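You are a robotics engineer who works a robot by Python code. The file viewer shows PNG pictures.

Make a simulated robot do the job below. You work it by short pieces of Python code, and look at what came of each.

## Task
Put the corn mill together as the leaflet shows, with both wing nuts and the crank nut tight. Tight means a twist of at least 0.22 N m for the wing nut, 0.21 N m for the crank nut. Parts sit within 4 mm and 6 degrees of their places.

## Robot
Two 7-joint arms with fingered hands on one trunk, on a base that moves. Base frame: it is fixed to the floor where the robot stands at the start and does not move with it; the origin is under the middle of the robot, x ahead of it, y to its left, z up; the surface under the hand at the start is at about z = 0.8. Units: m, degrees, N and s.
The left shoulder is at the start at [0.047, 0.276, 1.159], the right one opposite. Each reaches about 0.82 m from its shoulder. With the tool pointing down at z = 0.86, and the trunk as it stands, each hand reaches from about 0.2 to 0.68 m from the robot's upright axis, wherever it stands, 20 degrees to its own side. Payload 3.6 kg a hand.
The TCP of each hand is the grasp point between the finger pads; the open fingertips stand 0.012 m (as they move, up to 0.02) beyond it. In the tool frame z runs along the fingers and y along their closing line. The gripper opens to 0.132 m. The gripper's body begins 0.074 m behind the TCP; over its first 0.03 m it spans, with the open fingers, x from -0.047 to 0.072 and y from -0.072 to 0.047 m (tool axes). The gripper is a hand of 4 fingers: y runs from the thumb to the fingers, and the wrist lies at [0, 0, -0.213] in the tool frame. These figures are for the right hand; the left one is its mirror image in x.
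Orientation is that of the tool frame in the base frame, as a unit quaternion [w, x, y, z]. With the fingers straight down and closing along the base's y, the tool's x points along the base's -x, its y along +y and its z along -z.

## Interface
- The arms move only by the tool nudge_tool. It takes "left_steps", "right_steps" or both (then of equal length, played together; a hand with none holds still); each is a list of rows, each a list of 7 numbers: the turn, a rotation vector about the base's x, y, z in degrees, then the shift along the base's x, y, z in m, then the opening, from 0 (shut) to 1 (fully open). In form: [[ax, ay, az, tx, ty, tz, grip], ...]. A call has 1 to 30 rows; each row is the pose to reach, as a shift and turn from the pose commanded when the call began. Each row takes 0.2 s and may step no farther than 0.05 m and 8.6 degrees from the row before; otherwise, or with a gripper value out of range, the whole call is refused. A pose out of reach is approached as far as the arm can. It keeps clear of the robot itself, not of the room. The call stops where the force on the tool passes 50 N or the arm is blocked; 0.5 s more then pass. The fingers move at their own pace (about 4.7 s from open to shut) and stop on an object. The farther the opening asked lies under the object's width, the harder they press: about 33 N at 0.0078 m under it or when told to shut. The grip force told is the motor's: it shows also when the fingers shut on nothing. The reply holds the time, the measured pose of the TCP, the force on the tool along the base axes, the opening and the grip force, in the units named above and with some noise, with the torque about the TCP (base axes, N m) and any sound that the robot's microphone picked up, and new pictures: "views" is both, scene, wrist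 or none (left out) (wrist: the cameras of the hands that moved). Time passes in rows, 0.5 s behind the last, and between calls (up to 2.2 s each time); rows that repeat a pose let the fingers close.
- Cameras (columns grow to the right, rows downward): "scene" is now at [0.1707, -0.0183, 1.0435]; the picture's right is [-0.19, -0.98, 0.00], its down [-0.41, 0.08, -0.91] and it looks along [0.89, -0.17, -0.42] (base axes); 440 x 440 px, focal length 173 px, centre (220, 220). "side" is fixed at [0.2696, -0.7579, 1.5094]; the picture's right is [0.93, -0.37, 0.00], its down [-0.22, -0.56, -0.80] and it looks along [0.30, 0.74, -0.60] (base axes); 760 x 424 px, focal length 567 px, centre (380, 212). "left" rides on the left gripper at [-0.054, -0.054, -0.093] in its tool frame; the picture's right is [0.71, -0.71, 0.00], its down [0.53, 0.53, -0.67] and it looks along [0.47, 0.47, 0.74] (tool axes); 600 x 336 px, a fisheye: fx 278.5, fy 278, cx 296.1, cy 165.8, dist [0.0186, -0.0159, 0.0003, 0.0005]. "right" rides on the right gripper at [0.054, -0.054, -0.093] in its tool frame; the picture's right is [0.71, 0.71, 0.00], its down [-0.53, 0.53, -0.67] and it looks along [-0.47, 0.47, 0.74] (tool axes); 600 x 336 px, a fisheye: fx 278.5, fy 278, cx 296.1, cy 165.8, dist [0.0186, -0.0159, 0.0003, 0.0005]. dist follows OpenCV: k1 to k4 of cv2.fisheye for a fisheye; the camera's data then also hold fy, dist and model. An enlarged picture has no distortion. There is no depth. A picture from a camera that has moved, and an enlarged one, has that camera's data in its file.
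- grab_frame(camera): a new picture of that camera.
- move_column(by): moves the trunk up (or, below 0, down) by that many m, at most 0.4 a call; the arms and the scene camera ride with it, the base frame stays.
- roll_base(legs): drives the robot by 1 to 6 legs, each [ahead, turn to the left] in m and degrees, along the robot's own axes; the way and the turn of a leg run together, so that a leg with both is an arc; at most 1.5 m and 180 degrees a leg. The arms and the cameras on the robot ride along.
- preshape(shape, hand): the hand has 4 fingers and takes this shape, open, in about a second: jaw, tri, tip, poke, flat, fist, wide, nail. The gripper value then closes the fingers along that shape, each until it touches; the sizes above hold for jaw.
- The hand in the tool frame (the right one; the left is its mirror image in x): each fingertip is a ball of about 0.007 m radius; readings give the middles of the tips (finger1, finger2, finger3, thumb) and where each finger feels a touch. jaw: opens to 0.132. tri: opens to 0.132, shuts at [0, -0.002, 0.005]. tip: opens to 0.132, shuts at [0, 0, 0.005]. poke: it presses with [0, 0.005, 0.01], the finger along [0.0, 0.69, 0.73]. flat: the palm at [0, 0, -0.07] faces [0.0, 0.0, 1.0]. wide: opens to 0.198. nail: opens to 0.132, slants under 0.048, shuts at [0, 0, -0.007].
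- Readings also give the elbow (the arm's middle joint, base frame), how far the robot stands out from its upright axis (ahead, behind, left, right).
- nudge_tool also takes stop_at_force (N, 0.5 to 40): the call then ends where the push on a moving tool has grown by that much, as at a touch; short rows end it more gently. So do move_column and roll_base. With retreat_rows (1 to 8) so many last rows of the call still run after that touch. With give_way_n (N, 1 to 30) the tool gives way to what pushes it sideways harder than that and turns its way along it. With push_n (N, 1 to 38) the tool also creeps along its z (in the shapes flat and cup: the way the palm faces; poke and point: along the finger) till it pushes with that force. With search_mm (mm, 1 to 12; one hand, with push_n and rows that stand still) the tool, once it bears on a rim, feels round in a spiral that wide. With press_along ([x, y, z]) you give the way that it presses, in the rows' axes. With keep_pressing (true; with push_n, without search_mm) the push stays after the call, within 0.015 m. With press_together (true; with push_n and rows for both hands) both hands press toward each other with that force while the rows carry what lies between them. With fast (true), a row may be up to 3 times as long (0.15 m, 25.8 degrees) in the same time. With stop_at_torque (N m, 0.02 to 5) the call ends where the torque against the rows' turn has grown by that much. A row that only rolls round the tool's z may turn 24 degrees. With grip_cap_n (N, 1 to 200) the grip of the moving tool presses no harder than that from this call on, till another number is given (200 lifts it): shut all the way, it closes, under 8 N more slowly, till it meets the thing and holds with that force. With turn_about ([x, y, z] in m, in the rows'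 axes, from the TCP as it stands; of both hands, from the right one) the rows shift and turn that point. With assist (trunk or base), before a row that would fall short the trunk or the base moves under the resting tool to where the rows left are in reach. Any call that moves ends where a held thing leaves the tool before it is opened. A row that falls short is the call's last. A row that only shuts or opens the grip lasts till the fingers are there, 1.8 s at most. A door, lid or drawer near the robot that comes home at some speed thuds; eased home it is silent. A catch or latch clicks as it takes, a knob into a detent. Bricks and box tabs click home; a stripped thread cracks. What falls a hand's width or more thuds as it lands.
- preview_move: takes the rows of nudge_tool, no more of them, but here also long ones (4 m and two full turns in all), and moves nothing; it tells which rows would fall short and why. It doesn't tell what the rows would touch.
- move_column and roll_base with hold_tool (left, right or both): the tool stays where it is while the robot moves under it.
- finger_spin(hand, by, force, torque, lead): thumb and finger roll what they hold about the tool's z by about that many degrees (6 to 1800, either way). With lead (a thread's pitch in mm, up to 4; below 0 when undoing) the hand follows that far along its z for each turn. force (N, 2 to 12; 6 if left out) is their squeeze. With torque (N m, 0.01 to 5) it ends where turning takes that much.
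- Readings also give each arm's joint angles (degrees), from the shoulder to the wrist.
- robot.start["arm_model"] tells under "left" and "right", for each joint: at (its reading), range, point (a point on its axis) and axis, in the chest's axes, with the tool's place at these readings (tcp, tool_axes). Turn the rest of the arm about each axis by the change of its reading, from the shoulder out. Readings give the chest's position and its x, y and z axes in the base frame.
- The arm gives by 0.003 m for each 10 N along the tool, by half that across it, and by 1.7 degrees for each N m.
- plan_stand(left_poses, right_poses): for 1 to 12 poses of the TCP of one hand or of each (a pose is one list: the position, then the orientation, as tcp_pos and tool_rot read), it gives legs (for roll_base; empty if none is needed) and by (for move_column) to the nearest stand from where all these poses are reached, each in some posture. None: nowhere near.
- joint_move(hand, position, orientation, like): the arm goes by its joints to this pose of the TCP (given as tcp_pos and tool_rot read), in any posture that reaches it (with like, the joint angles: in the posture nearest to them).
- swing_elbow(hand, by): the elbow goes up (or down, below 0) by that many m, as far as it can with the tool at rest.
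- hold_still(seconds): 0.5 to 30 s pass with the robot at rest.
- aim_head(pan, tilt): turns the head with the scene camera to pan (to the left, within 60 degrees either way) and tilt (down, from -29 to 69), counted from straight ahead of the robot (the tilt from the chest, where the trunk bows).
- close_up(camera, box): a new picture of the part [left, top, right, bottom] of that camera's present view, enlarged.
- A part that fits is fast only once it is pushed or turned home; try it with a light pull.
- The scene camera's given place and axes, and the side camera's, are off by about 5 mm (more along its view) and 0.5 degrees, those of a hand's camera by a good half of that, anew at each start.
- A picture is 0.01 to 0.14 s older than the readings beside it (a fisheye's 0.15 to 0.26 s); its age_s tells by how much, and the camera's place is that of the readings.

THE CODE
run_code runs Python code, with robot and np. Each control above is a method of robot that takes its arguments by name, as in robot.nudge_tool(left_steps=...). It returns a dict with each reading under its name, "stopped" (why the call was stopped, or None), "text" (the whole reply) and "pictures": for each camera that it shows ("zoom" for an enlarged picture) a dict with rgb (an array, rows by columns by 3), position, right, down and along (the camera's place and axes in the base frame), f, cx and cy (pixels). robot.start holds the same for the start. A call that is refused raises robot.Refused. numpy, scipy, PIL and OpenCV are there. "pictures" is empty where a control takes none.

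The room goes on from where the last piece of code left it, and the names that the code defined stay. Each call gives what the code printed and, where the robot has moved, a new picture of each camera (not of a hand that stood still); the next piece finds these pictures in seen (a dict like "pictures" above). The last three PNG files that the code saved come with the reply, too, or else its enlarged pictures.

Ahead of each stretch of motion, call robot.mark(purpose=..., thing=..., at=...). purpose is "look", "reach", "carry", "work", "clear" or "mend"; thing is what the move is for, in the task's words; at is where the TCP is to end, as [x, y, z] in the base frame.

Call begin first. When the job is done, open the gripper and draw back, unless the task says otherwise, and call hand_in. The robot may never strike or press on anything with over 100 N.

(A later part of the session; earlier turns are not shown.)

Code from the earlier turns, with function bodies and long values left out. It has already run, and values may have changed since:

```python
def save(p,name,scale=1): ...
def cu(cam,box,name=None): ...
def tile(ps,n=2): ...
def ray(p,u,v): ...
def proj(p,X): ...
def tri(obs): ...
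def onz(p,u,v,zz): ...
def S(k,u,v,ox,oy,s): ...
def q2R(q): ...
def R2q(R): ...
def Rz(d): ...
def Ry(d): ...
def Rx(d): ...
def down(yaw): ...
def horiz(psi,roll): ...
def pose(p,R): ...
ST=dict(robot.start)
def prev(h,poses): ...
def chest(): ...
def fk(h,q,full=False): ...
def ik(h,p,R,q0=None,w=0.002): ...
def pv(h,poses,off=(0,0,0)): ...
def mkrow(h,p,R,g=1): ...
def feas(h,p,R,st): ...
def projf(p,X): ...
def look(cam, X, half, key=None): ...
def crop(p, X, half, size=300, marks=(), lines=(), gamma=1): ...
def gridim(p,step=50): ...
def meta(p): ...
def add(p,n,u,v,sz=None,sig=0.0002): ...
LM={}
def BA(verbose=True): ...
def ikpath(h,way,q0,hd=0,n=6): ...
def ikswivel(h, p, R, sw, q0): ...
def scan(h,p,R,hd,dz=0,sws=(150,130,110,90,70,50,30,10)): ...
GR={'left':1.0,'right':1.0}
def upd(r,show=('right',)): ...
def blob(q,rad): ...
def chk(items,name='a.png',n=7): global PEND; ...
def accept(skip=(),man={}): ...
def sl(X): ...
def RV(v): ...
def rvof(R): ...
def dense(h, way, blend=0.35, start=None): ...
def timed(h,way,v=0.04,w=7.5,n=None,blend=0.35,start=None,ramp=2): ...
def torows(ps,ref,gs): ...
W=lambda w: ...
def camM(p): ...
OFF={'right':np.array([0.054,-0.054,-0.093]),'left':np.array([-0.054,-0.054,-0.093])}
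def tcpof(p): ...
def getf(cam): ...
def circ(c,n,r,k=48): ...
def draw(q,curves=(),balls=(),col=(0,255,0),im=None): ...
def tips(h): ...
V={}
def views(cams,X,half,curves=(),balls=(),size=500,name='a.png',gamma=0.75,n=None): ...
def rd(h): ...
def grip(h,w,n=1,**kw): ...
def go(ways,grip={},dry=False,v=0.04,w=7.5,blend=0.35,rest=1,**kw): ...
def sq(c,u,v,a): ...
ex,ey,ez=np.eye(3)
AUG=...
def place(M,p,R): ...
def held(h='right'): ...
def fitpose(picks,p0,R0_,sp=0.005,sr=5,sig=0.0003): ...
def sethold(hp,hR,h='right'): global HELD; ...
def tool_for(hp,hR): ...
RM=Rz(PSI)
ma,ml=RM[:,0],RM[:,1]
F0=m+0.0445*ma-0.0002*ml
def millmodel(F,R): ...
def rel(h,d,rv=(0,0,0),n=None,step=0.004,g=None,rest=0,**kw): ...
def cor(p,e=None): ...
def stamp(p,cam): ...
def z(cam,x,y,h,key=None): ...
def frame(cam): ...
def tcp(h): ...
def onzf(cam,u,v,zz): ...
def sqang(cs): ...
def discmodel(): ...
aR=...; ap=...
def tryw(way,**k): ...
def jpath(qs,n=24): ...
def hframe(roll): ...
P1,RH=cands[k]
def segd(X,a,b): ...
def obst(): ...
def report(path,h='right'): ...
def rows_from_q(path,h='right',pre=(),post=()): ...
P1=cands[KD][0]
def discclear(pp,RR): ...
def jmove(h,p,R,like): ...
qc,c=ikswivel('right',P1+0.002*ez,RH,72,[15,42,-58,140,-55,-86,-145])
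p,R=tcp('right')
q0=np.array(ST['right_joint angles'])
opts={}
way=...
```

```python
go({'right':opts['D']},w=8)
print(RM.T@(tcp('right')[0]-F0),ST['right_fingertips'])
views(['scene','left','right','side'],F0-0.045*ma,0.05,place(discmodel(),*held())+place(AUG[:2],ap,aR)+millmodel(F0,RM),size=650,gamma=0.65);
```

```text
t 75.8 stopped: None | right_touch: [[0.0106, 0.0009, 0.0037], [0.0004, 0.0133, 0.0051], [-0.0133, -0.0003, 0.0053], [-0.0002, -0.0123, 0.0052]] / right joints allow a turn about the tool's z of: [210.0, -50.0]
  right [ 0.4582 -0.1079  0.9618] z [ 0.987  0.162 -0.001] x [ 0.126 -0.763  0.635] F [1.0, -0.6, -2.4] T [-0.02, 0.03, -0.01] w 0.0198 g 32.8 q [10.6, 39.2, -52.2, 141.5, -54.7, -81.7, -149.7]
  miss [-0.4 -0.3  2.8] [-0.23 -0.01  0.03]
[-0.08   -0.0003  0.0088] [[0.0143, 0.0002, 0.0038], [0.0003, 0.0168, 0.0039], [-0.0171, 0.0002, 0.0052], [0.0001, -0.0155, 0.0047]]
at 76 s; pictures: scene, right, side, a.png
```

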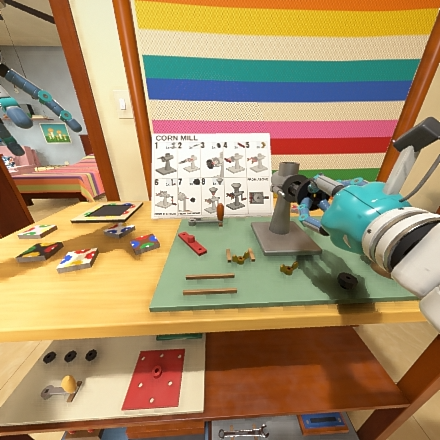

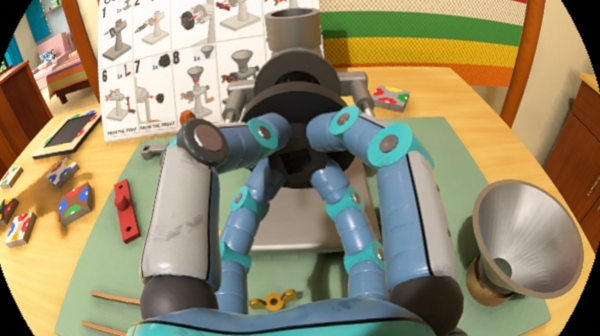

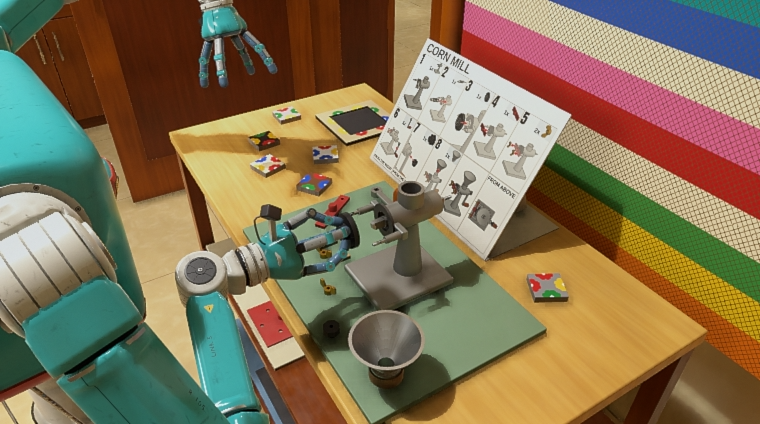

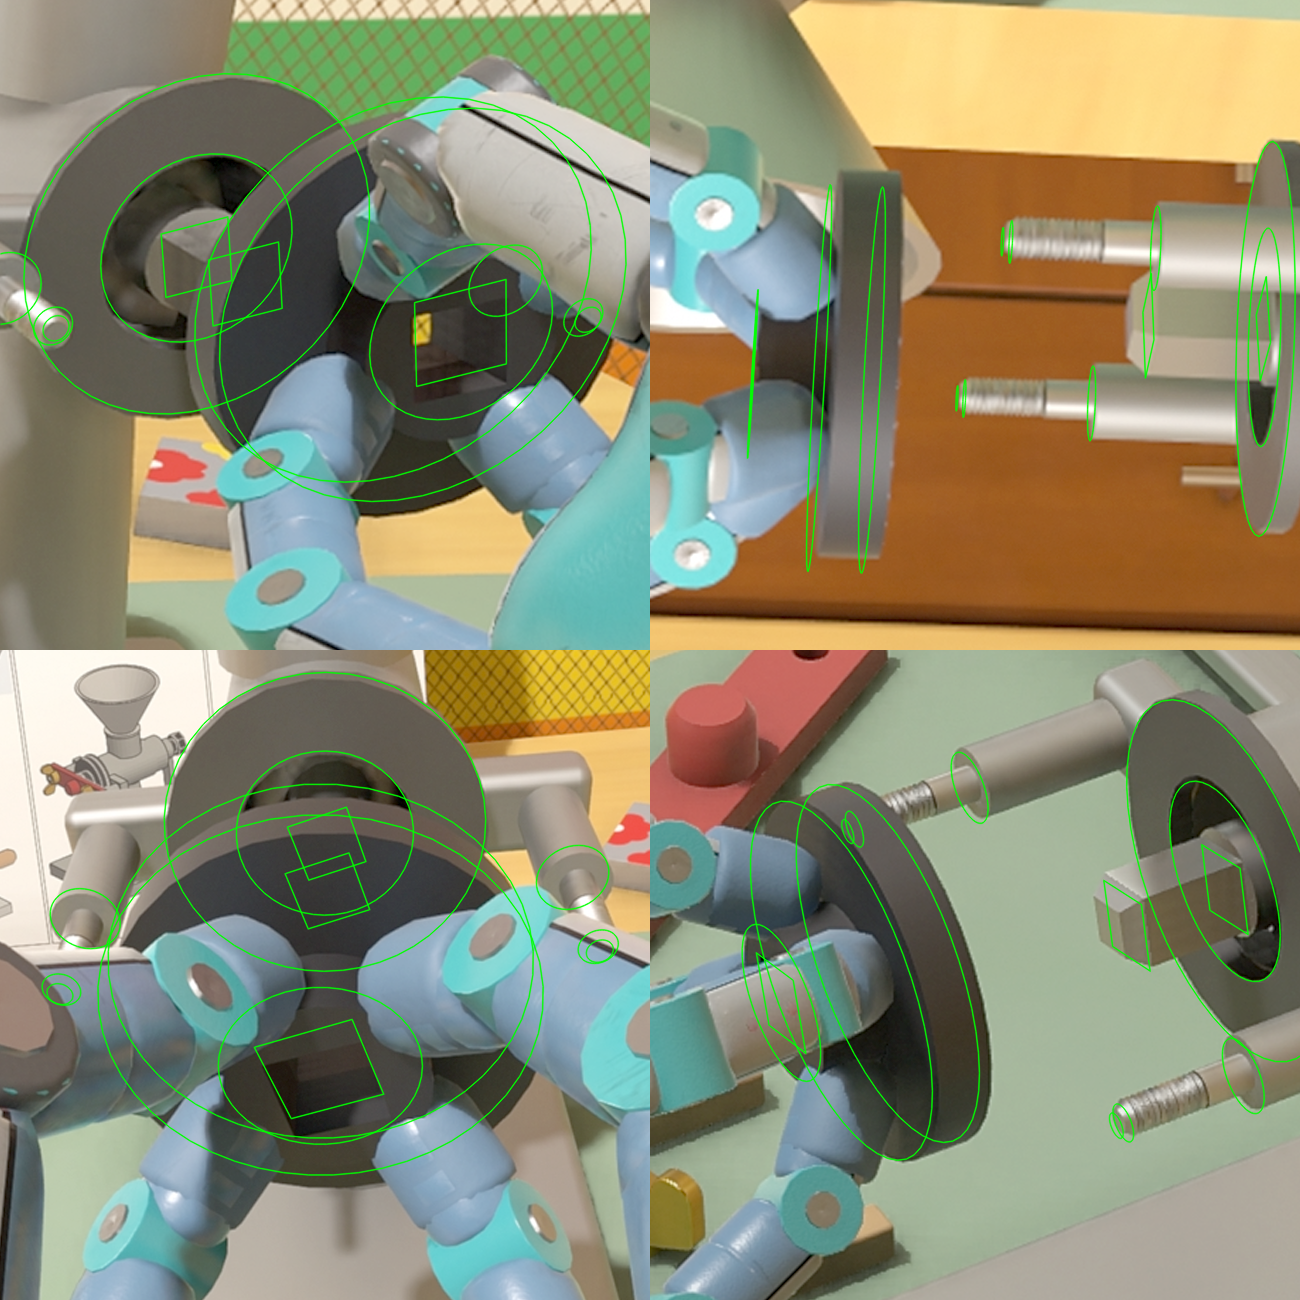

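```python
def discmodel(): return [sq(0*ez,ex,ey,0.0062),circ(0*ez,ez,0.0125),circ(-0.0113*ez,ez,0.0287),circ(-0.0205*ez,ez,0.0287)]
hp,hR=held();sethold(hp-0.0023*ez,hR)
p,R=tcp('right')
go({'right':[(p+0.012*ma-0.0077*ez,R),(p+0.033*ma-0.0077*ez+0.0001*ml,R)]},v=0.012)
print(RM.T@(held()[0]-F0))
views(['left','right','side'],F0-0.025*ma,0.05,place(discmodel(),*held())+place(AUG[:2],ap,aR)+millmodel(F0,RM),size=600,gamma=0.65);
```

```text
t 77.5 stopped: None | right_touch: [[0.011, 0.0003, 0.0039], [0.0002, 0.014, 0.0043], [-0.0139, -0.0003, 0.0048], [0.0, -0.012, 0.0056]] / right joints allow a turn about the tool's z of: [200.0, -60.0]
  right [ 0.492  -0.1022  0.9519] z [0.987 0.162 0.001] x [ 0.125 -0.763  0.634] F [0.0, 0.5, -1.5] T [-0.03, 0.0, 0.02] w 0.0198 g 33.1 q [13.6, 39.6, -49.4, 135.7, -50.8, -78.4, -146.6]
  miss [ 1.3  0.4 -2.2] [ 0.06 -0.09 -0.01]
[-0.0442 -0.     -0.0034]
at 78 s; pictures: scene, right, side, a.png
```

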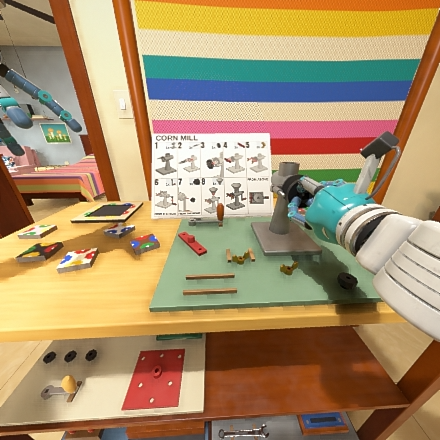

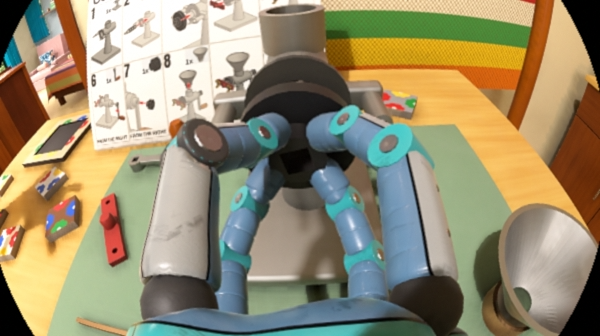

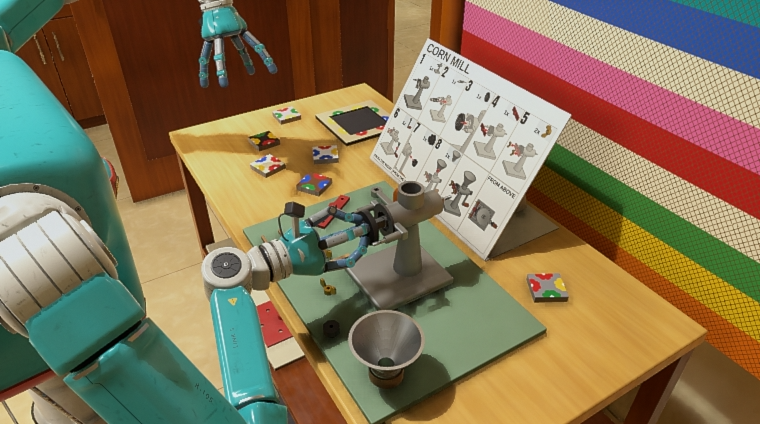

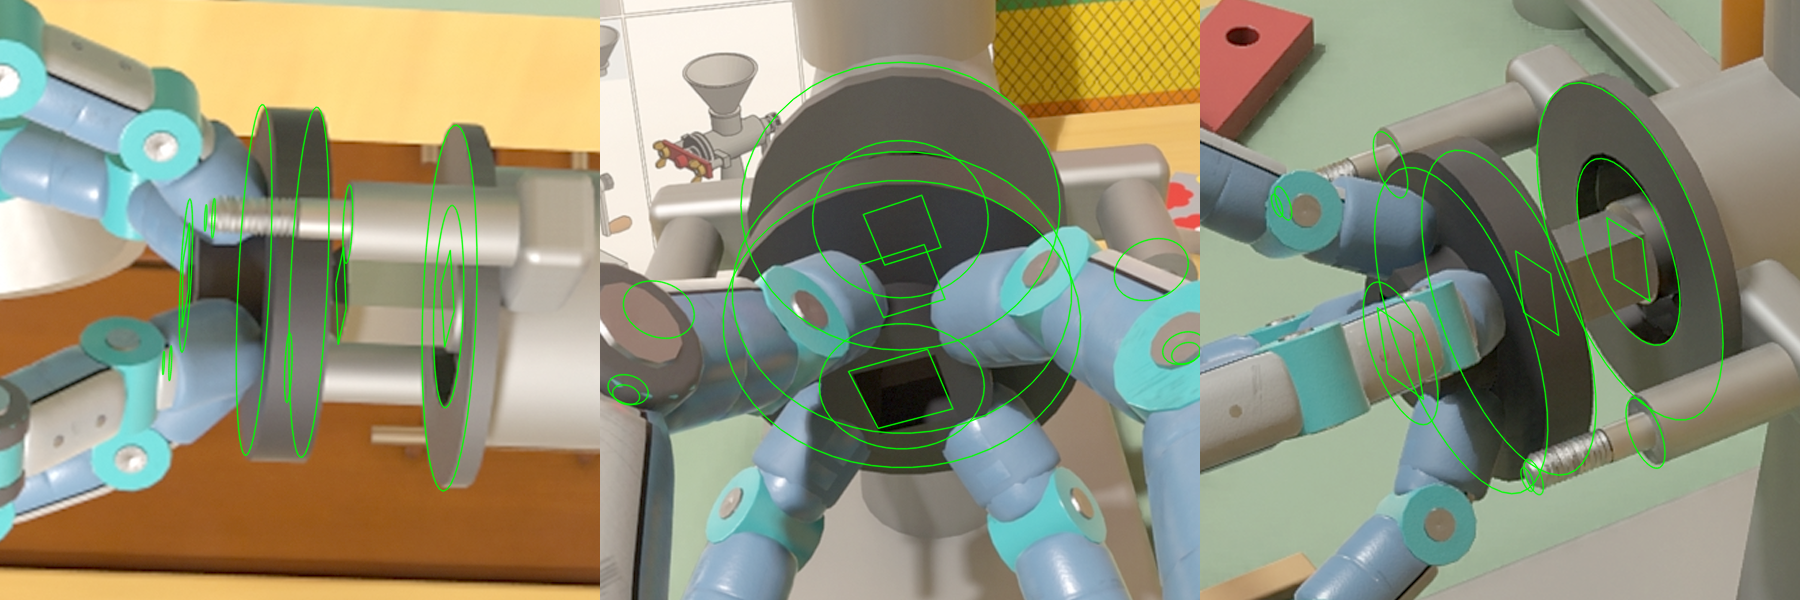

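```python
rows=[np.r_[0,0,0,0.0012*ez+0.0005*ma,0]]+[np.r_[0,0,0,0.0012*ez+k*0.003*ma,0] for k in range(1,10)]
r=upd(robot.nudge_tool(right_steps=[[float(x) for x in r] for r in rows],stop_at_force=7))
print(RM.T@(held()[0]-F0))
i1=views(['left','side'],F0-0.015*ma,0.045,size=550,gamma=0.65,name=None)
i1+=views(['left'],F0+0.11*ma,0.05,size=550,name=None);save(tile(i1,3),'a.png')
```

```text
t 80.3 stopped: stopped in row 10 (right hand): the force on the tool changed by as much as was asked; the commanded pose now lies on the row's line, as far along as the tool got | right_touch: [[0.0113, 0.0002, 0.0044], [0.0004, 0.0139, 0.0052], [-0.0143, 0.0007, 0.0052], [0.0, -0.0122, 0.0049]] / right joints allow a turn about the tool's z of: [180.0, -80.0] / stopped in row 10 (right hand): the force on the tool changed by as much as was asked; the commanded pose now lies on the row's line, as far along as the tool got
  right [ 0.5138 -0.0969  0.954 ] z [ 0.987  0.161 -0.001] x [ 0.125 -0.764  0.633] F [-3.2, -4.1, -2.7] T [-0.03, -0.02, 0.0] w 0.0205 g 32.7 q [16.2, 39.6, -47.4, 132.4, -47.6, -76.7, -145.9]
[-0.0219  0.0018 -0.0013]
at 80 s; pictures: scene, right, side, a.png
```

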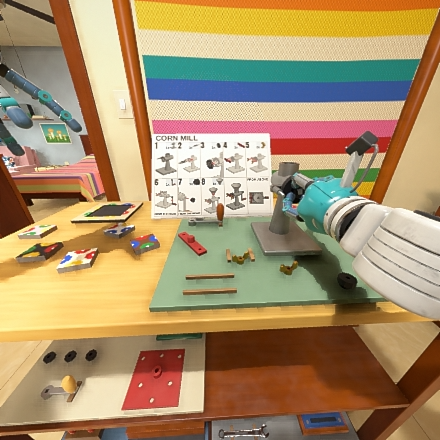

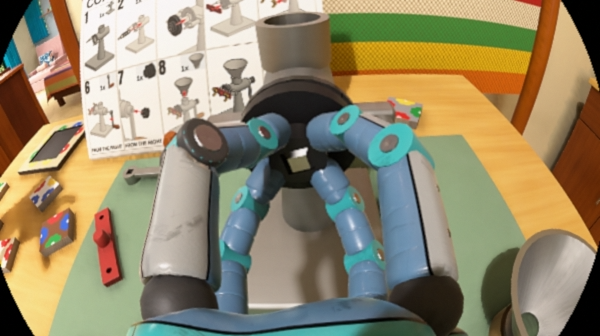

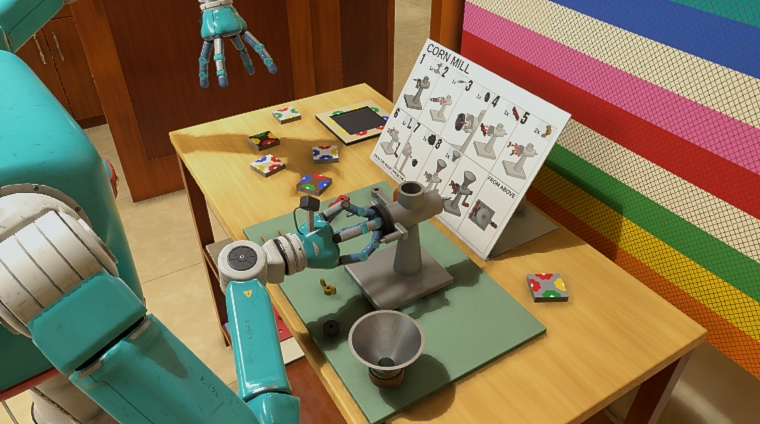

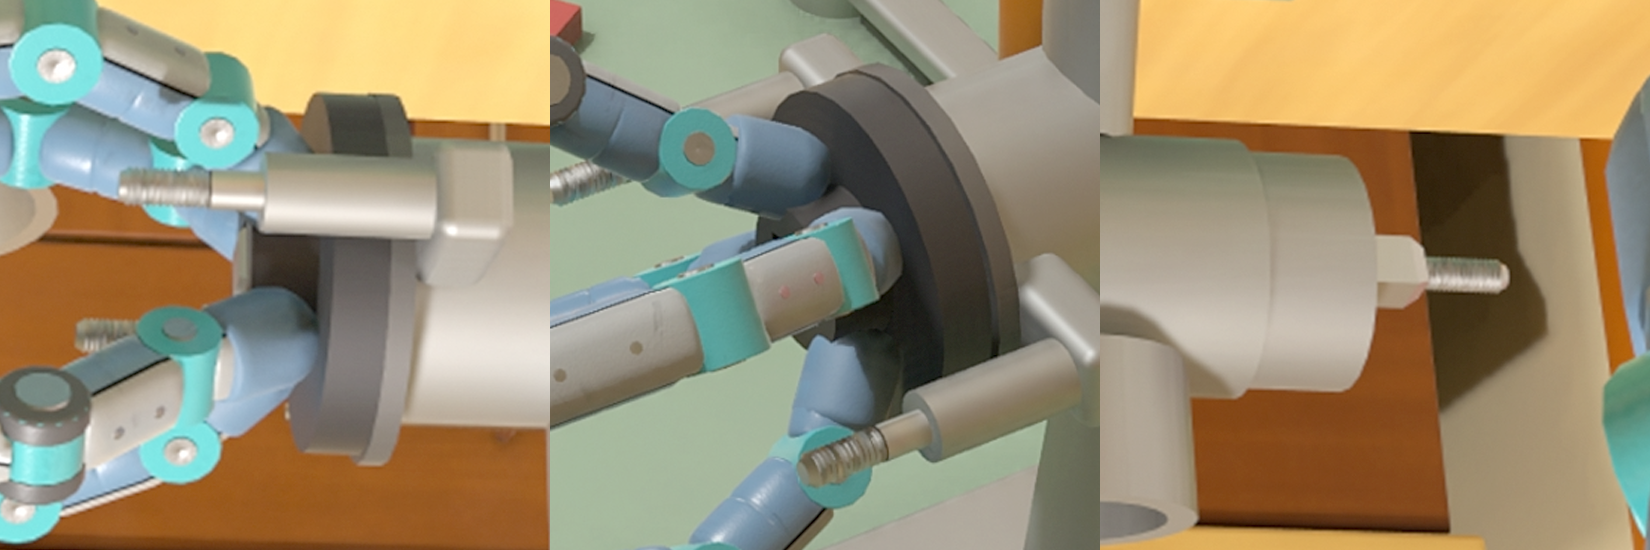

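```python
robot.mark(purpose='work',thing='grinding disc',at=tcp('right')[0].tolist())
r=rel('right',-0.0006*ml-0.0002*ez,14*ma,n=4,rest=2,stop_at_torque=0.15)
i1=views(['left','side'],F0-0.015*ma,0.045,size=550,gamma=0.65,name=None)
i1+=views(['left'],F0+0.11*ma,0.05,size=550,name=None);save(tile(i1,3),'a.png')
```

```text
t 82.0 stopped: None | left_mean force: [0.15, 0.06, 0.37] / right_mean force: [-1.25, -0.51, -3.13] / right_touch: [[0.0113, -0.0001, 0.0045], [-0.0001, 0.0141, 0.005], [-0.0134, 0.0003, 0.0051], [0.0001, -0.0123, 0.004]] / right joints allow a turn about the tool's z of: [170.0, -90.0]
  right [ 0.5159 -0.0981  0.9526] z [0.987 0.161 0.002] x [ 0.144 -0.89   0.432] F [-1.5, -0.8, -4.0] T [0.0, -0.01, 0.01] w 0.0205 g 32.7 q [13.4, 37.4, -44.4, 132.3, -48.2, -73.6, -134.5]
at 82 s; pictures: scene, right, side, a.png
```

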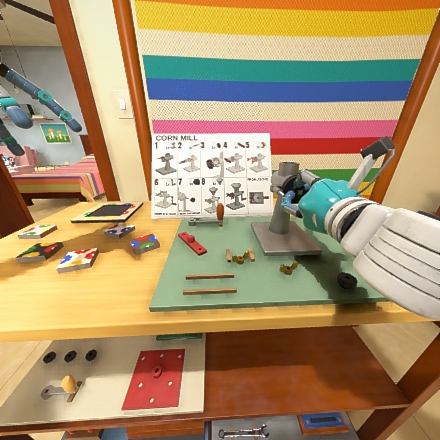

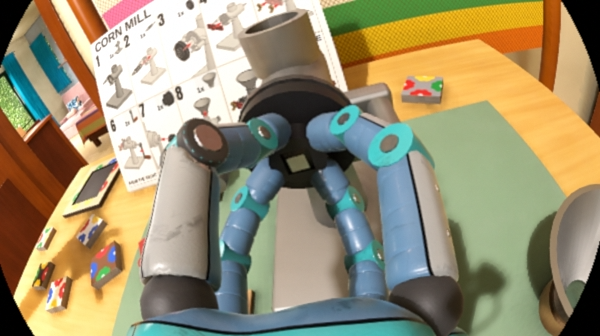

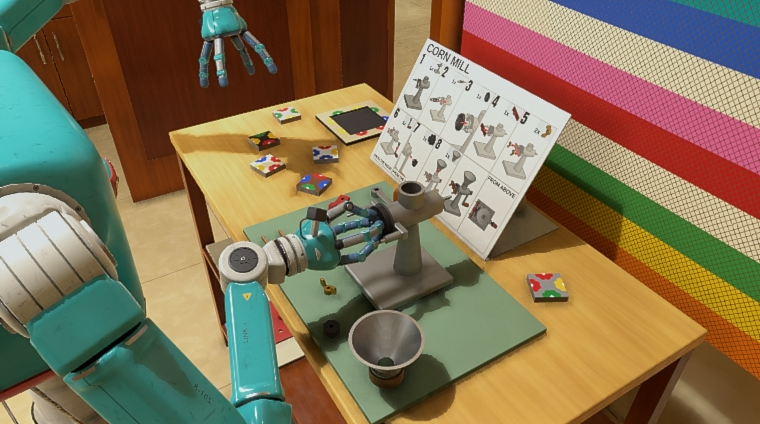

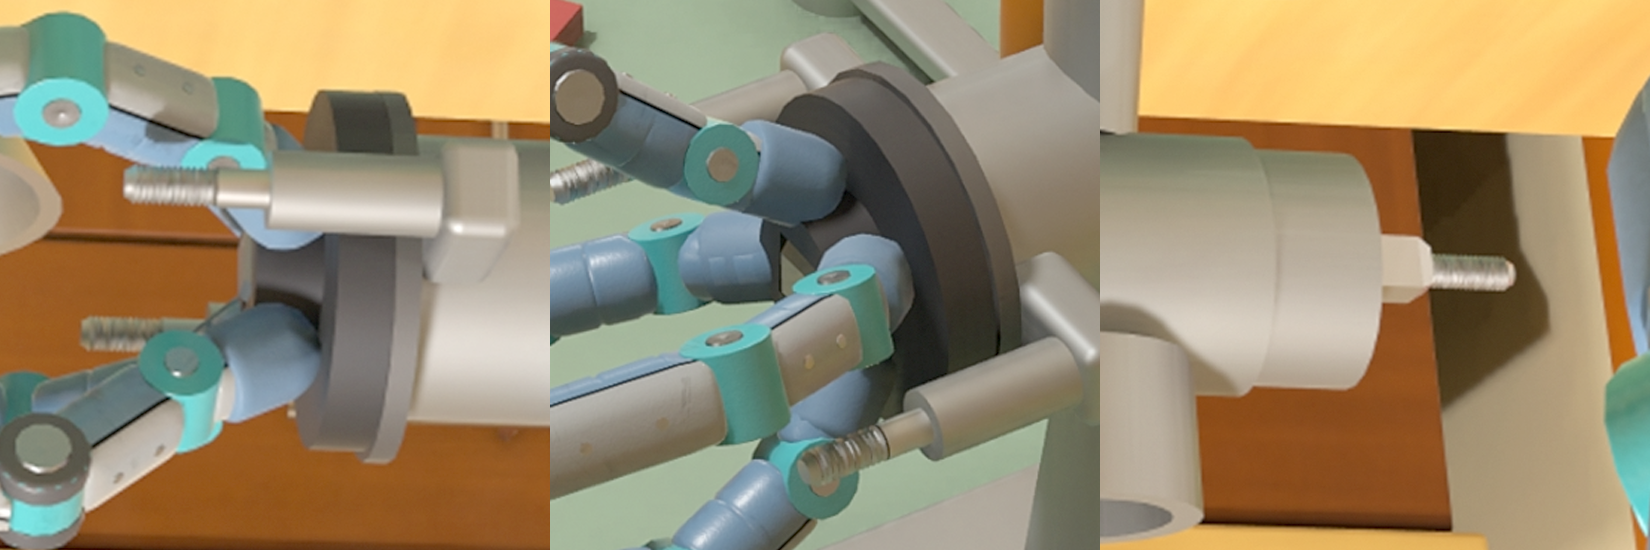

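```python
BC=(LM['barN']+LM['barF'])/2;BA_=np.degrees(np.arctan2(*(LM['barF']-LM['barN'])[[1,0]]));print(BC,BA_,np.linalg.norm(LM['barF']-LM['barN']))
def rect(z_,a,b): return np.array([[a,b,z_],[a,-b,z_],[-a,-b,z_],[-a,b,z_],[a,b,z_]])
def barmodel(): return [rect(0,0.054,0.011),rect(-0.008,0.054,0.011),circ([0.0418,0,0],ez,0.0037),circ([-0.0418,0,0],ez,0.0037),circ([0,0,0],ez,0.009),circ([0,0,0.014],ez,0.007)]
views(['side','left','scene'],BC,0.06,place(barmodel(),BC,Rz(BA_)),size=600)
p,R=tcp('right');Rb=down(BA_+45);Gb=BC+0.0125*ez
way=[(p-0.055*ma+0.002*ez,R),(p-0.06*ma+0.045*ez+0.02*ml,RV(rvof(Rb@R.T)*0.25)@R),(np.array([0.49,0.07,0.96]),RV(rvof(Rb@R.T)*0.8)@R),(Gb+0.06*ez,Rb),(Gb+0.025*ez,Rb)]
go({'right':way},dry=True)
```

```text
[0.5213 0.1328 0.8207] 43.22238248942029 0.08395725775642882
17 rows: right hand would fall short: row 4, 5, 8, 9, 10, 11, 12, 13, 14, 15, 16, 17 (row 4: joint 4, 7 at its end (1 is at the shoulder); short by 0.007 m and 3.0 degrees; another posture of the arm reaches the last pose; with assist the robot looks for a place from which the rows are in reach)
at 82 s; pictures: scene, side, a.png
```

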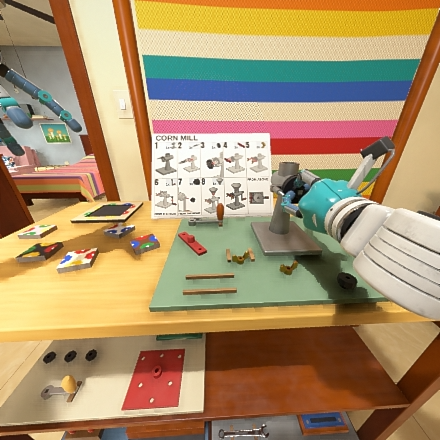

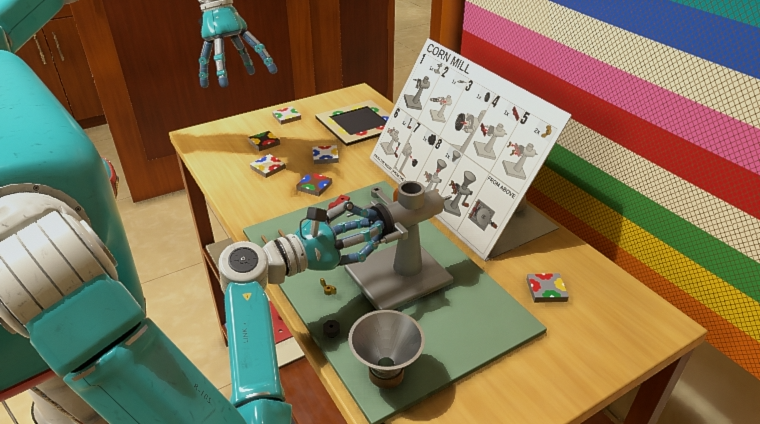

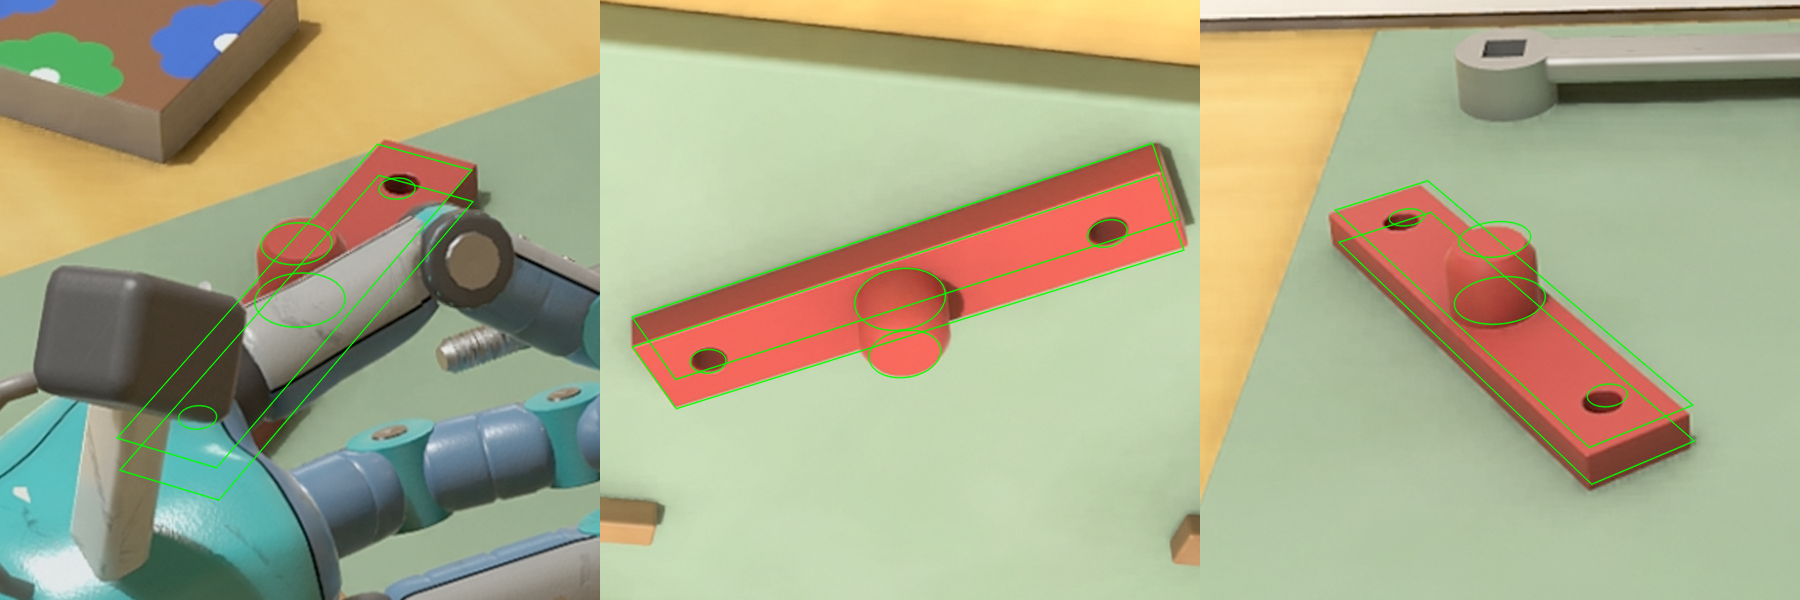

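```python
q0=np.array(ST['right_joint angles'])
qa,_=ik('right',p-0.05*ma,R)
qb,c=ikswivel('right',Gb+0.05*ez,Rb,110,[89,9,-90,46,98,-74,-110]);print(qa.round(),qb.round(),c)
path=jpath([qa,qb],12);report(path)
go({'right':[(p-0.05*ma,R)]+[fk('right',q) for q in path]},dry=True)
```

```text
[   7.   37.  -49.  139.  -56.  -76. -136.] [  93.   17.  -88.   57.   99.  -78. -103.] 2.258357839967246e-22
[  12.   36.  -51.  135.  -48.  -76. -135.] [ 0.476 -0.076  0.923] [ 0.97  0.22 -0.1 ] [ 0.27 -0.12  0.94] fore 0.176 hand 0.036
[  17.   34.  -54.  129.  -37.  -77. -132.] [ 0.485 -0.04   0.885] [ 0.93  0.29 -0.24] [ 0.29 -0.1   0.94] fore 0.156 hand 0.068
[  25.   33.  -57.  122.  -24.  -77. -130.] [ 0.491 -0.002  0.845] [ 0.85  0.33 -0.4 ] [ 0.31 -0.07  0.93] fore 0.131 hand 0.104
[  32.   31.  -60.  114.  -10.  -77. -127.] [0.493 0.03  0.806] [ 0.75  0.34 -0.56] [ 0.33 -0.04  0.93] fore 0.104 hand 0.125
[  41.   29.  -64.  106.    5.  -77. -123.] [0.495 0.054 0.775] [ 0.63  0.31 -0.71] [ 0.36 -0.01  0.93] fore 0.082 hand 0.13
[  50.   27.  -68.   98.   21.  -77. -120.] [0.497 0.068 0.757] [ 0.51  0.23 -0.83] [0.39 0.02 0.93] fore 0.081 hand 0.127
[  59.   25.  -72.   89.   37.  -77. -116.] [0.501 0.077 0.754] [ 0.39  0.14 -0.91] [0.42 0.05 0.95] fore 0.074 hand 0.128
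[  67.   23.  -76.   81.   53.  -77. -113.] [0.507 0.084 0.766] [ 0.28  0.05 -0.96] [0.45 0.07 0.97] fore 0.069 hand 0.138
[  75.   21.  -80.   73.   67.  -78. -110.] [0.512 0.093 0.791] [ 0.18 -0.01 -0.98] [0.47 0.09 1.  ] fore 0.09 hand 0.154
[  82.   19.  -83.   66.   80.  -78. -107.] [0.517 0.105 0.822] [ 0.1  -0.03 -0.99] [0.5  0.11 1.03] fore 0.123 hand 0.17
[  88.   18.  -86.   61.   91.  -78. -105.] [0.52  0.119 0.855] [ 0.04 -0.02 -1.  ] [0.51 0.12 1.07] fore 0.156 hand 0.185
[  93.   17.  -88.   57.   99.  -78. -103.] [0.521 0.133 0.883] [ 0.  0. -1.] [0.52 0.13 1.1 ] fore 0.179 hand 0.196
19 rows: every row is in reach
at 82 s; pictures: scene, side
```

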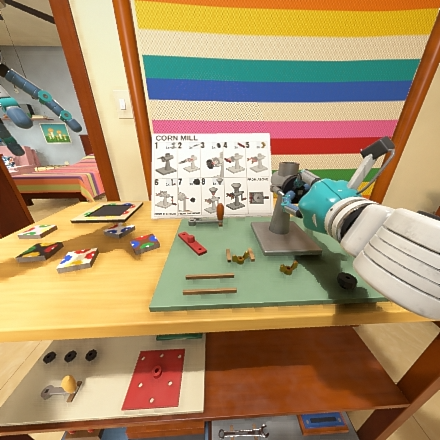

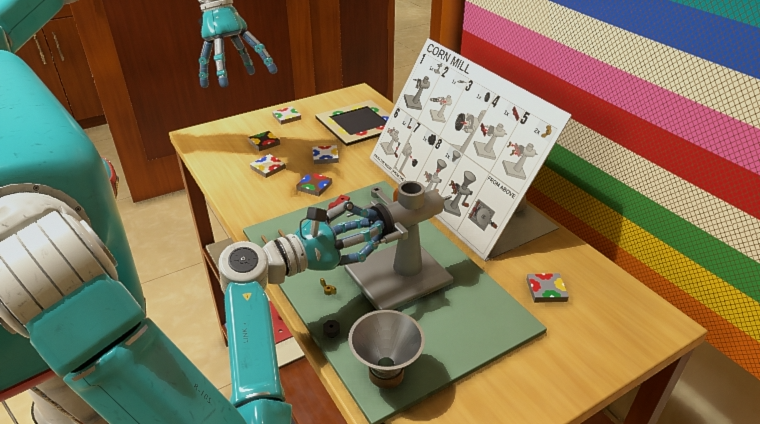

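```python
def sl_(Ra,Rb,t): return RV(rvof(Rb@Ra.T)*t)@Ra
pa=p-0.052*ma
opts={
'1':[(pa,R),(pa+0.07*ml,sl_(R,Rb,0.2)),(np.array([0.48,0.07,0.95]),sl_(R,Rb,0.65)),(Gb+0.075*ez,Rb),(Gb+0.025*ez,Rb)],
'2':[(pa,R),(pa+0.07*ml-0.01*ez,sl_(R,Rb,0.2)@Rz(15)),(np.array([0.48,0.07,0.935]),sl_(R,Rb,0.65)@Rz(20)),(Gb+0.075*ez,Rb),(Gb+0.025*ez,Rb)],
}
for k in opts: print(k);go({'right':opts[k]},dry=True)
```

```text
1
17 rows: right hand would fall short: row 9, 10, 11, 12, 13, 14, 15, 16, 17 (row 9: the arm would meet the robot's body; short by 0.019 m and 7.0 degrees; another posture of the arm reaches the last pose; with assist the robot looks for a place from which the rows are in reach)
2
18 rows: right hand would fall short: row 9, 10, 11, 12, 13, 14, 15, 16, 17, 18 (row 9: the arm would meet the robot's body; short by 0.008 m and 3.0 degrees; another posture of the arm reaches the last pose; with assist the robot looks for a place from which the rows are in reach)
at 82 s; pictures: scene, side
```

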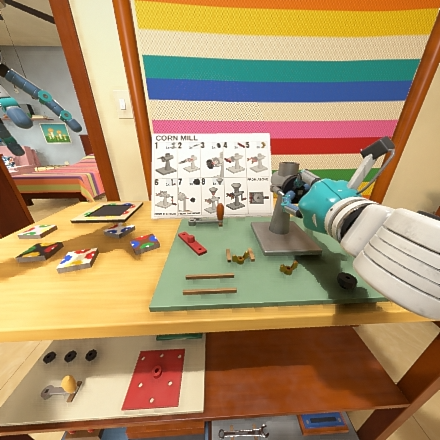

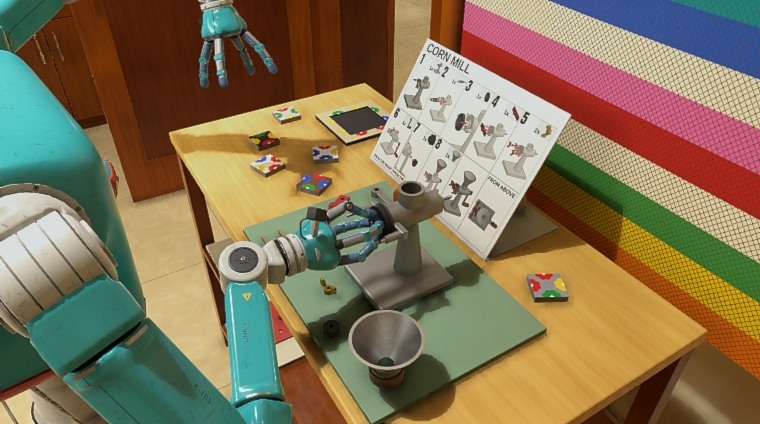

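```python
def clampz(ws,zmin,k=0.02): return [(np.r_[a[:2],zmin+k*np.logaddexp(0,(a[2]-zmin)/k)],b) for a,b in ws]
jw=[fk('right',q) for q in jpath([qa,qb],10)]
opts={
'3':[(pa,R)]+clampz([(a-[0.01,0,0]*np.array(i<4),b) for i,(a,b) in enumerate(jw[:-1])],0.89)+[(Gb+0.05*ez,Rb),(Gb+0.025*ez,Rb)],
'4':[(pa,R),(pa+0.07*ml-0.02*ez,Rz(8)@sl_(R,Rb,0.15)@Rz(10)),(np.array([0.52,0.07,0.91]),Rz(8)@sl_(R,Rb,0.55)@Rz(20)),(Gb+0.07*ez,Rb),(Gb+0.025*ez,Rb)],
'5':[(pa,R),(pa+0.03*ml-0.045*ez,sl_(R,Rb,0.3)@Rz(15)),(np.array([0.48,0.01,0.90]),sl_(R,Rb,0.7)@Rz(15)),(Gb+0.065*ez,Rb),(Gb+0.025*ez,Rb)],
}
for k in opts: print(k);go({'right':opts[k]},dry=True)
```

```text
3
19 rows: every row is in reach
4
18 rows: every row is in reach
5
18 rows: right hand would fall short: row 11, 12, 13, 14, 15, 16, 17, 18 (row 11: the arm would meet the robot's body; short by 0.005 m and 2.0 degrees; another posture of the arm reaches the last pose; with assist the robot looks for a place from which the rows are in reach)
at 82 s; pictures: scene, side
```

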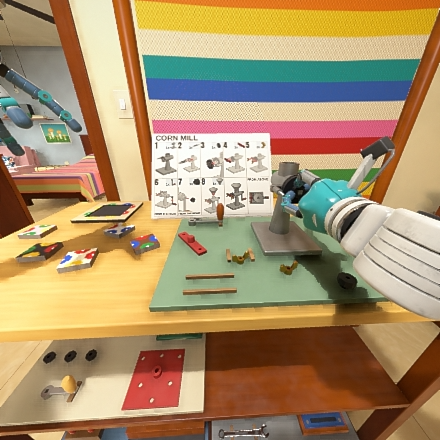

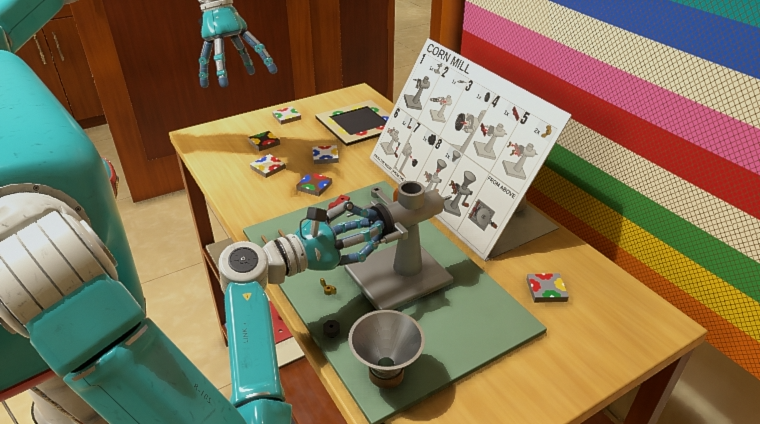

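```python
def capsule(a,b,r,n=None):
    a,b=np.array(a,float),np.array(b,float);n=n or max(2,int(np.linalg.norm(b-a)/max(r*0.6,0.003))+1)
    return np.c_[np.linspace(a,b,n),np.full(n,r)]
def handsph(w,h='right'):
    r=w/2+0.007;xs=[0.008,0.018,0.032,0.073]
    pk=(np.interp(r,xs,[0.04,0.046,0.055,0.064]),np.interp(r,xs,[-0.03,-0.031,-0.035,-0.042]));dk=(np.interp(r,xs,[0.023,0.032,0.046,0.075]),np.interp(r,xs,[-0.005,-0.005,-0.007,-0.013]))
    S=[]
    for d in (ex,ey,-ex,-ey):
        f=lambda t:d*t[0]+ez*t[1]
        S+=[capsule(f((r,0.005)),f(dk),0.0085),capsule(f(dk),f(pk),0.009),capsule(f(pk),f((0.035,-0.07)),0.011)]
    o=OFF[h]
    S+=[capsule([0,0,-0.115],[0,0,-0.16],0.05),capsule([0,0,-0.213],[0,0,-0.214],0.062),capsule(o*[1.05,1.05,1.05],o*[1.15,1.15,1.15],0.02)]
    for d in (ex,ey,-ex,-ey): S+=[capsule(d*0.03-0.09*ez,d*0.03-0.1*ez,0.022)]
    return np.vstack(S)
def millsph(F,R,extra=()):
    S=[capsule([0.02,0,0],[0.09,0,0],0.024),capsule([0.051,0,0.01],[0.051,0,0.03],0.021),capsule([0.05,0,-0.02],[0.05,0,-0.12],0.022),capsule([0.1,0,0],[0.133,0,0],0.005)]
    S+=[np.c_[circ([0.0,0,0],ex,0.026,20),np.full(21,0.005)],np.c_[circ([0.051,0,0.043],ez,0.018,16),np.full(17,0.003)]]
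    for s in(1,-1): S+=[capsule([-0.042,s*0.0418,0],[-0.02,s*0.0418,0],0.003),capsule([-0.018,s*0.0418,0],[0.005,s*0.0418,0],0.006),capsule([0.011,s*0.02,0],[0.011,s*0.043,0],0.01)]
    S=np.vstack(S+list(extra));S[:,:3]=F+S[:,:3]@R.T;return S
HOP=np.array([0.468,-0.274,0.893])
def worldsph(): return np.vstack([millsph(F0,RM,MEXTRA),np.c_[circ(HOP,ez,0.05,24),np.full(25,0.004)]]+WEXTRA)
MEXTRA=[capsule([-0.01,0,0],[-0.009,0,0],0.0125)];WEXTRA=[capsule([0.643,0.075,0.83],[0.643,0.075,0.868],0.011)]
def clearance(way,w,h='right',part=None,start=None,Wd=None,**k):
    H=handsph(w,h) if part is None else np.vstack([handsph(w,h),part]);Wd=worldsph() if Wd is None else Wd;out=[];zs=[]
    for p_,R_ in timed(h,way,v=0.02,w=5,start=start,**k):
        X=p_+H[:,:3]@R_.T;d=np.linalg.norm(X[:,None]-Wd[None,:,:3],axis=2)-H[:,3:]-Wd[None,:,3]
        out.append(int(d.min()*1000));zs.append((X[:,2]-H[:,3]).min())
    print('clear',out,'zmin',round(min(zs),3));return out
for k in '34': clearance(opts[k],0.036)
```

```text
clear [5, 6, 14, 20, 7, 9, 23, 24, 20, 21, 28, 36, 45, 50, 55, 61, 64, 66, 69, 72, 75, 79, 83, 81, 81, 81, 78, 73, 71] zmin 0.845
clear [5, 6, 13, 18, 16, 16, 13, 13, 13, 16, 18, 23, 31, 42, 50, 59, 67, 70, 75, 80, 86, 86, 86, 85, 78, 73, 71] zmin 0.845
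at 82 s; pictures: none, as the robot has not moved
```

```python
robot.mark(purpose='clear',thing='grinding disc',at=pa.tolist())
grip('right',0.036)
robot.mark(purpose='reach',thing='red bar',at=Gb.tolist())
if go({'right':opts['4']},dry=True): go({'right':opts['4']},rest=2)
print(tcp('right')[0]-BC,ST['right_elbow'])
def axisline(h='right',a=0,b=0.04):
    p,R=tcp(h);return np.array([p+a*R[:,2],p+b*R[:,2]])
views(['scene','left','right'],BC+0.01*ez,0.05,place(barmodel(),BC,Rz(BA_))+[axisline()],balls=tips('right'),size=600);
```

```text
t 83.5 stopped: None | left_mean force: [0.0, -0.03, 0.18] / right_mean force: [-2.07, -0.47, -1.26] / right_touch: [-, [-0.0008, 0.0149, 0.0025], -, -] / right joints allow a turn about the tool's z of: [170.0, -90.0]
  right [ 0.5161 -0.0989  0.9519] z [ 0.987  0.16  -0.001] x [ 0.144 -0.89   0.432] F [0.6, 0.8, 0.0] T [0.02, -0.03, 0.03] w 0.0363 g 0.1 q [13.5, 37.4, -44.4, 132.3, -48.2, -73.7, -134.6]
  tips [[0.0178, 0.0, 0.0029], [-0.0004, 0.0211, 0.0035], [-0.0216, -0.0002, 0.003], [0.0005, -0.0195, 0.0028]]
18 rows: every row is in reach
t 88.2 stopped: None | left_mean force: [-0.24, 0.13, 0.09] / right_mean force: [0.01, 0.08, -0.2] / right joints allow a turn about the tool's z of: [40.0, -60.0]
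  right [0.5205 0.1351 0.8604] z [ 0.004  0.    -1.   ] x [-0.034 -0.999 -0.001] F [-0.7, 0.8, -0.1] T [-0.01, 0.04, 0.01] w 0.0354 g 0.2 q [65.0, -5.2, -18.3, 53.0, 22.7, -107.8, -121.8]
  miss [-0.7  2.3  2.2] [ 0.03 -0.23 -0.16]
[-0.0007  0.0023  0.0397] [0.3581, -0.0949, 1.0118]
at 88 s; pictures: scene, right, side, a.png
```

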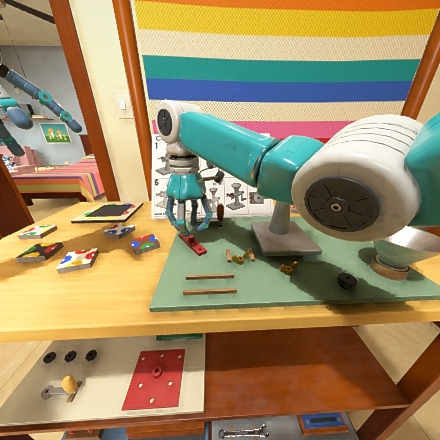

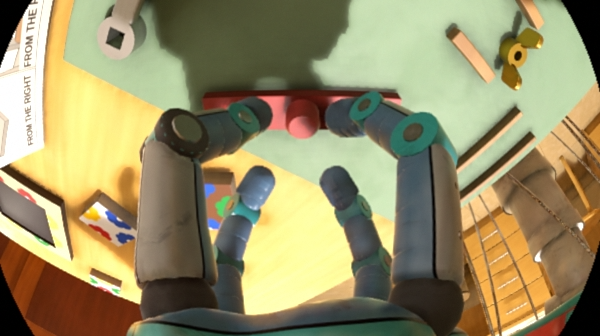

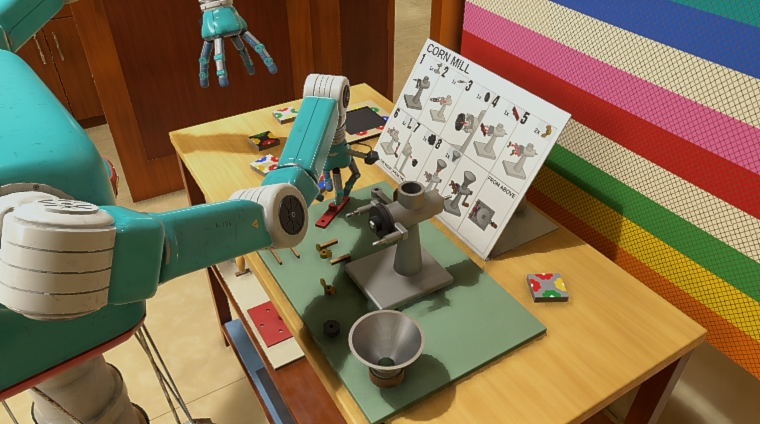

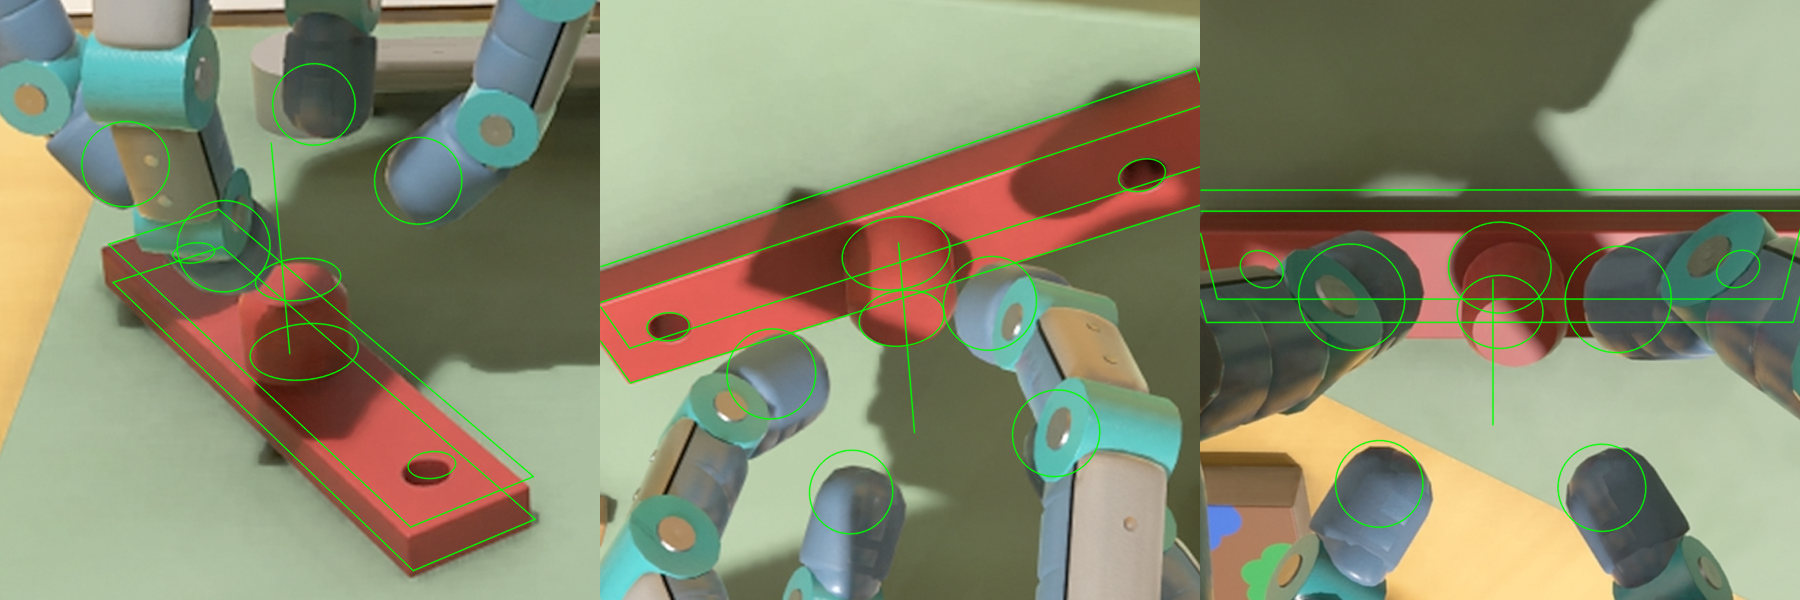

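```python
def solveoff(items,sp=0.004):
    # items: (picture, 3D point, du, dv, sigma) : shift of hand-borne things relative to the world in pixels
    A=[np.eye(3)/sp];b=[np.zeros(3)]
    for q,X,du,dv,sg in items:
        c=cor(q);k=((X-c['position'])@c['along'])/c['f']
        J=np.stack([(proj(c,X+1e-4*e)-proj(c,X))/1e-4 for e in np.eye(3)],1)*k
        for i,d in enumerate((du,dv)):
            if d is not None: A.append(J[i:i+1]/sg);b.append([d*k/sg])
    A=np.vstack(A);b=np.concatenate(b);x=np.linalg.lstsq(A,b,rcond=None)[0];print('off',(x*1000).round(1),'res',(A@x-b)[3:].round(1));return x
p,R=tcp('right')
dl=solveoff([(V['right'],BC+0.014*ez,-12,-18,0.0005),(V['left'],p,9,5,0.001),(V['scene'],p,15,-10,0.001)])
d=BC+0.0115*ez-(p+dl);print(d)
rows=[np.r_[0,0,0,d[:2]*min(1,k/2),d[2]*k/7,GR['right']] for k in range(1,8)];rows+=[rows[-1]]
r=upd(robot.nudge_tool(right_steps=[[float(x) for x in r] for r in rows],stop_at_force=2.5))
p,R=tcp('right');sethold(p-0.012*ez,Rz(BA_))
views(['scene','left','right'],BC+0.01*ez,0.04,place(barmodel(),*held()),balls=tips('right'),size=500);
```

```text
off [ 3.4 -1.1 -0.4] res [ 0.6  0.1  1.1  0.2 -0.4  0.5]
[-0.0026 -0.0012 -0.0278]
t 90.1 stopped: None | right joints allow a turn about the tool's z of: [40.0, -60.0]
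  right [0.5188 0.1317 0.8308] z [ 0.005  0.001 -1.   ] x [-0.035 -0.999 -0.001] F [0.7, 0.2, 0.0] T [-0.03, 0.02, 0.0] w 0.0354 g 0.0 q [62.3, -5.4, -19.7, 52.4, 22.0, -104.8, -122.1]
at 90 s; pictures: scene, right, side, a.png
```

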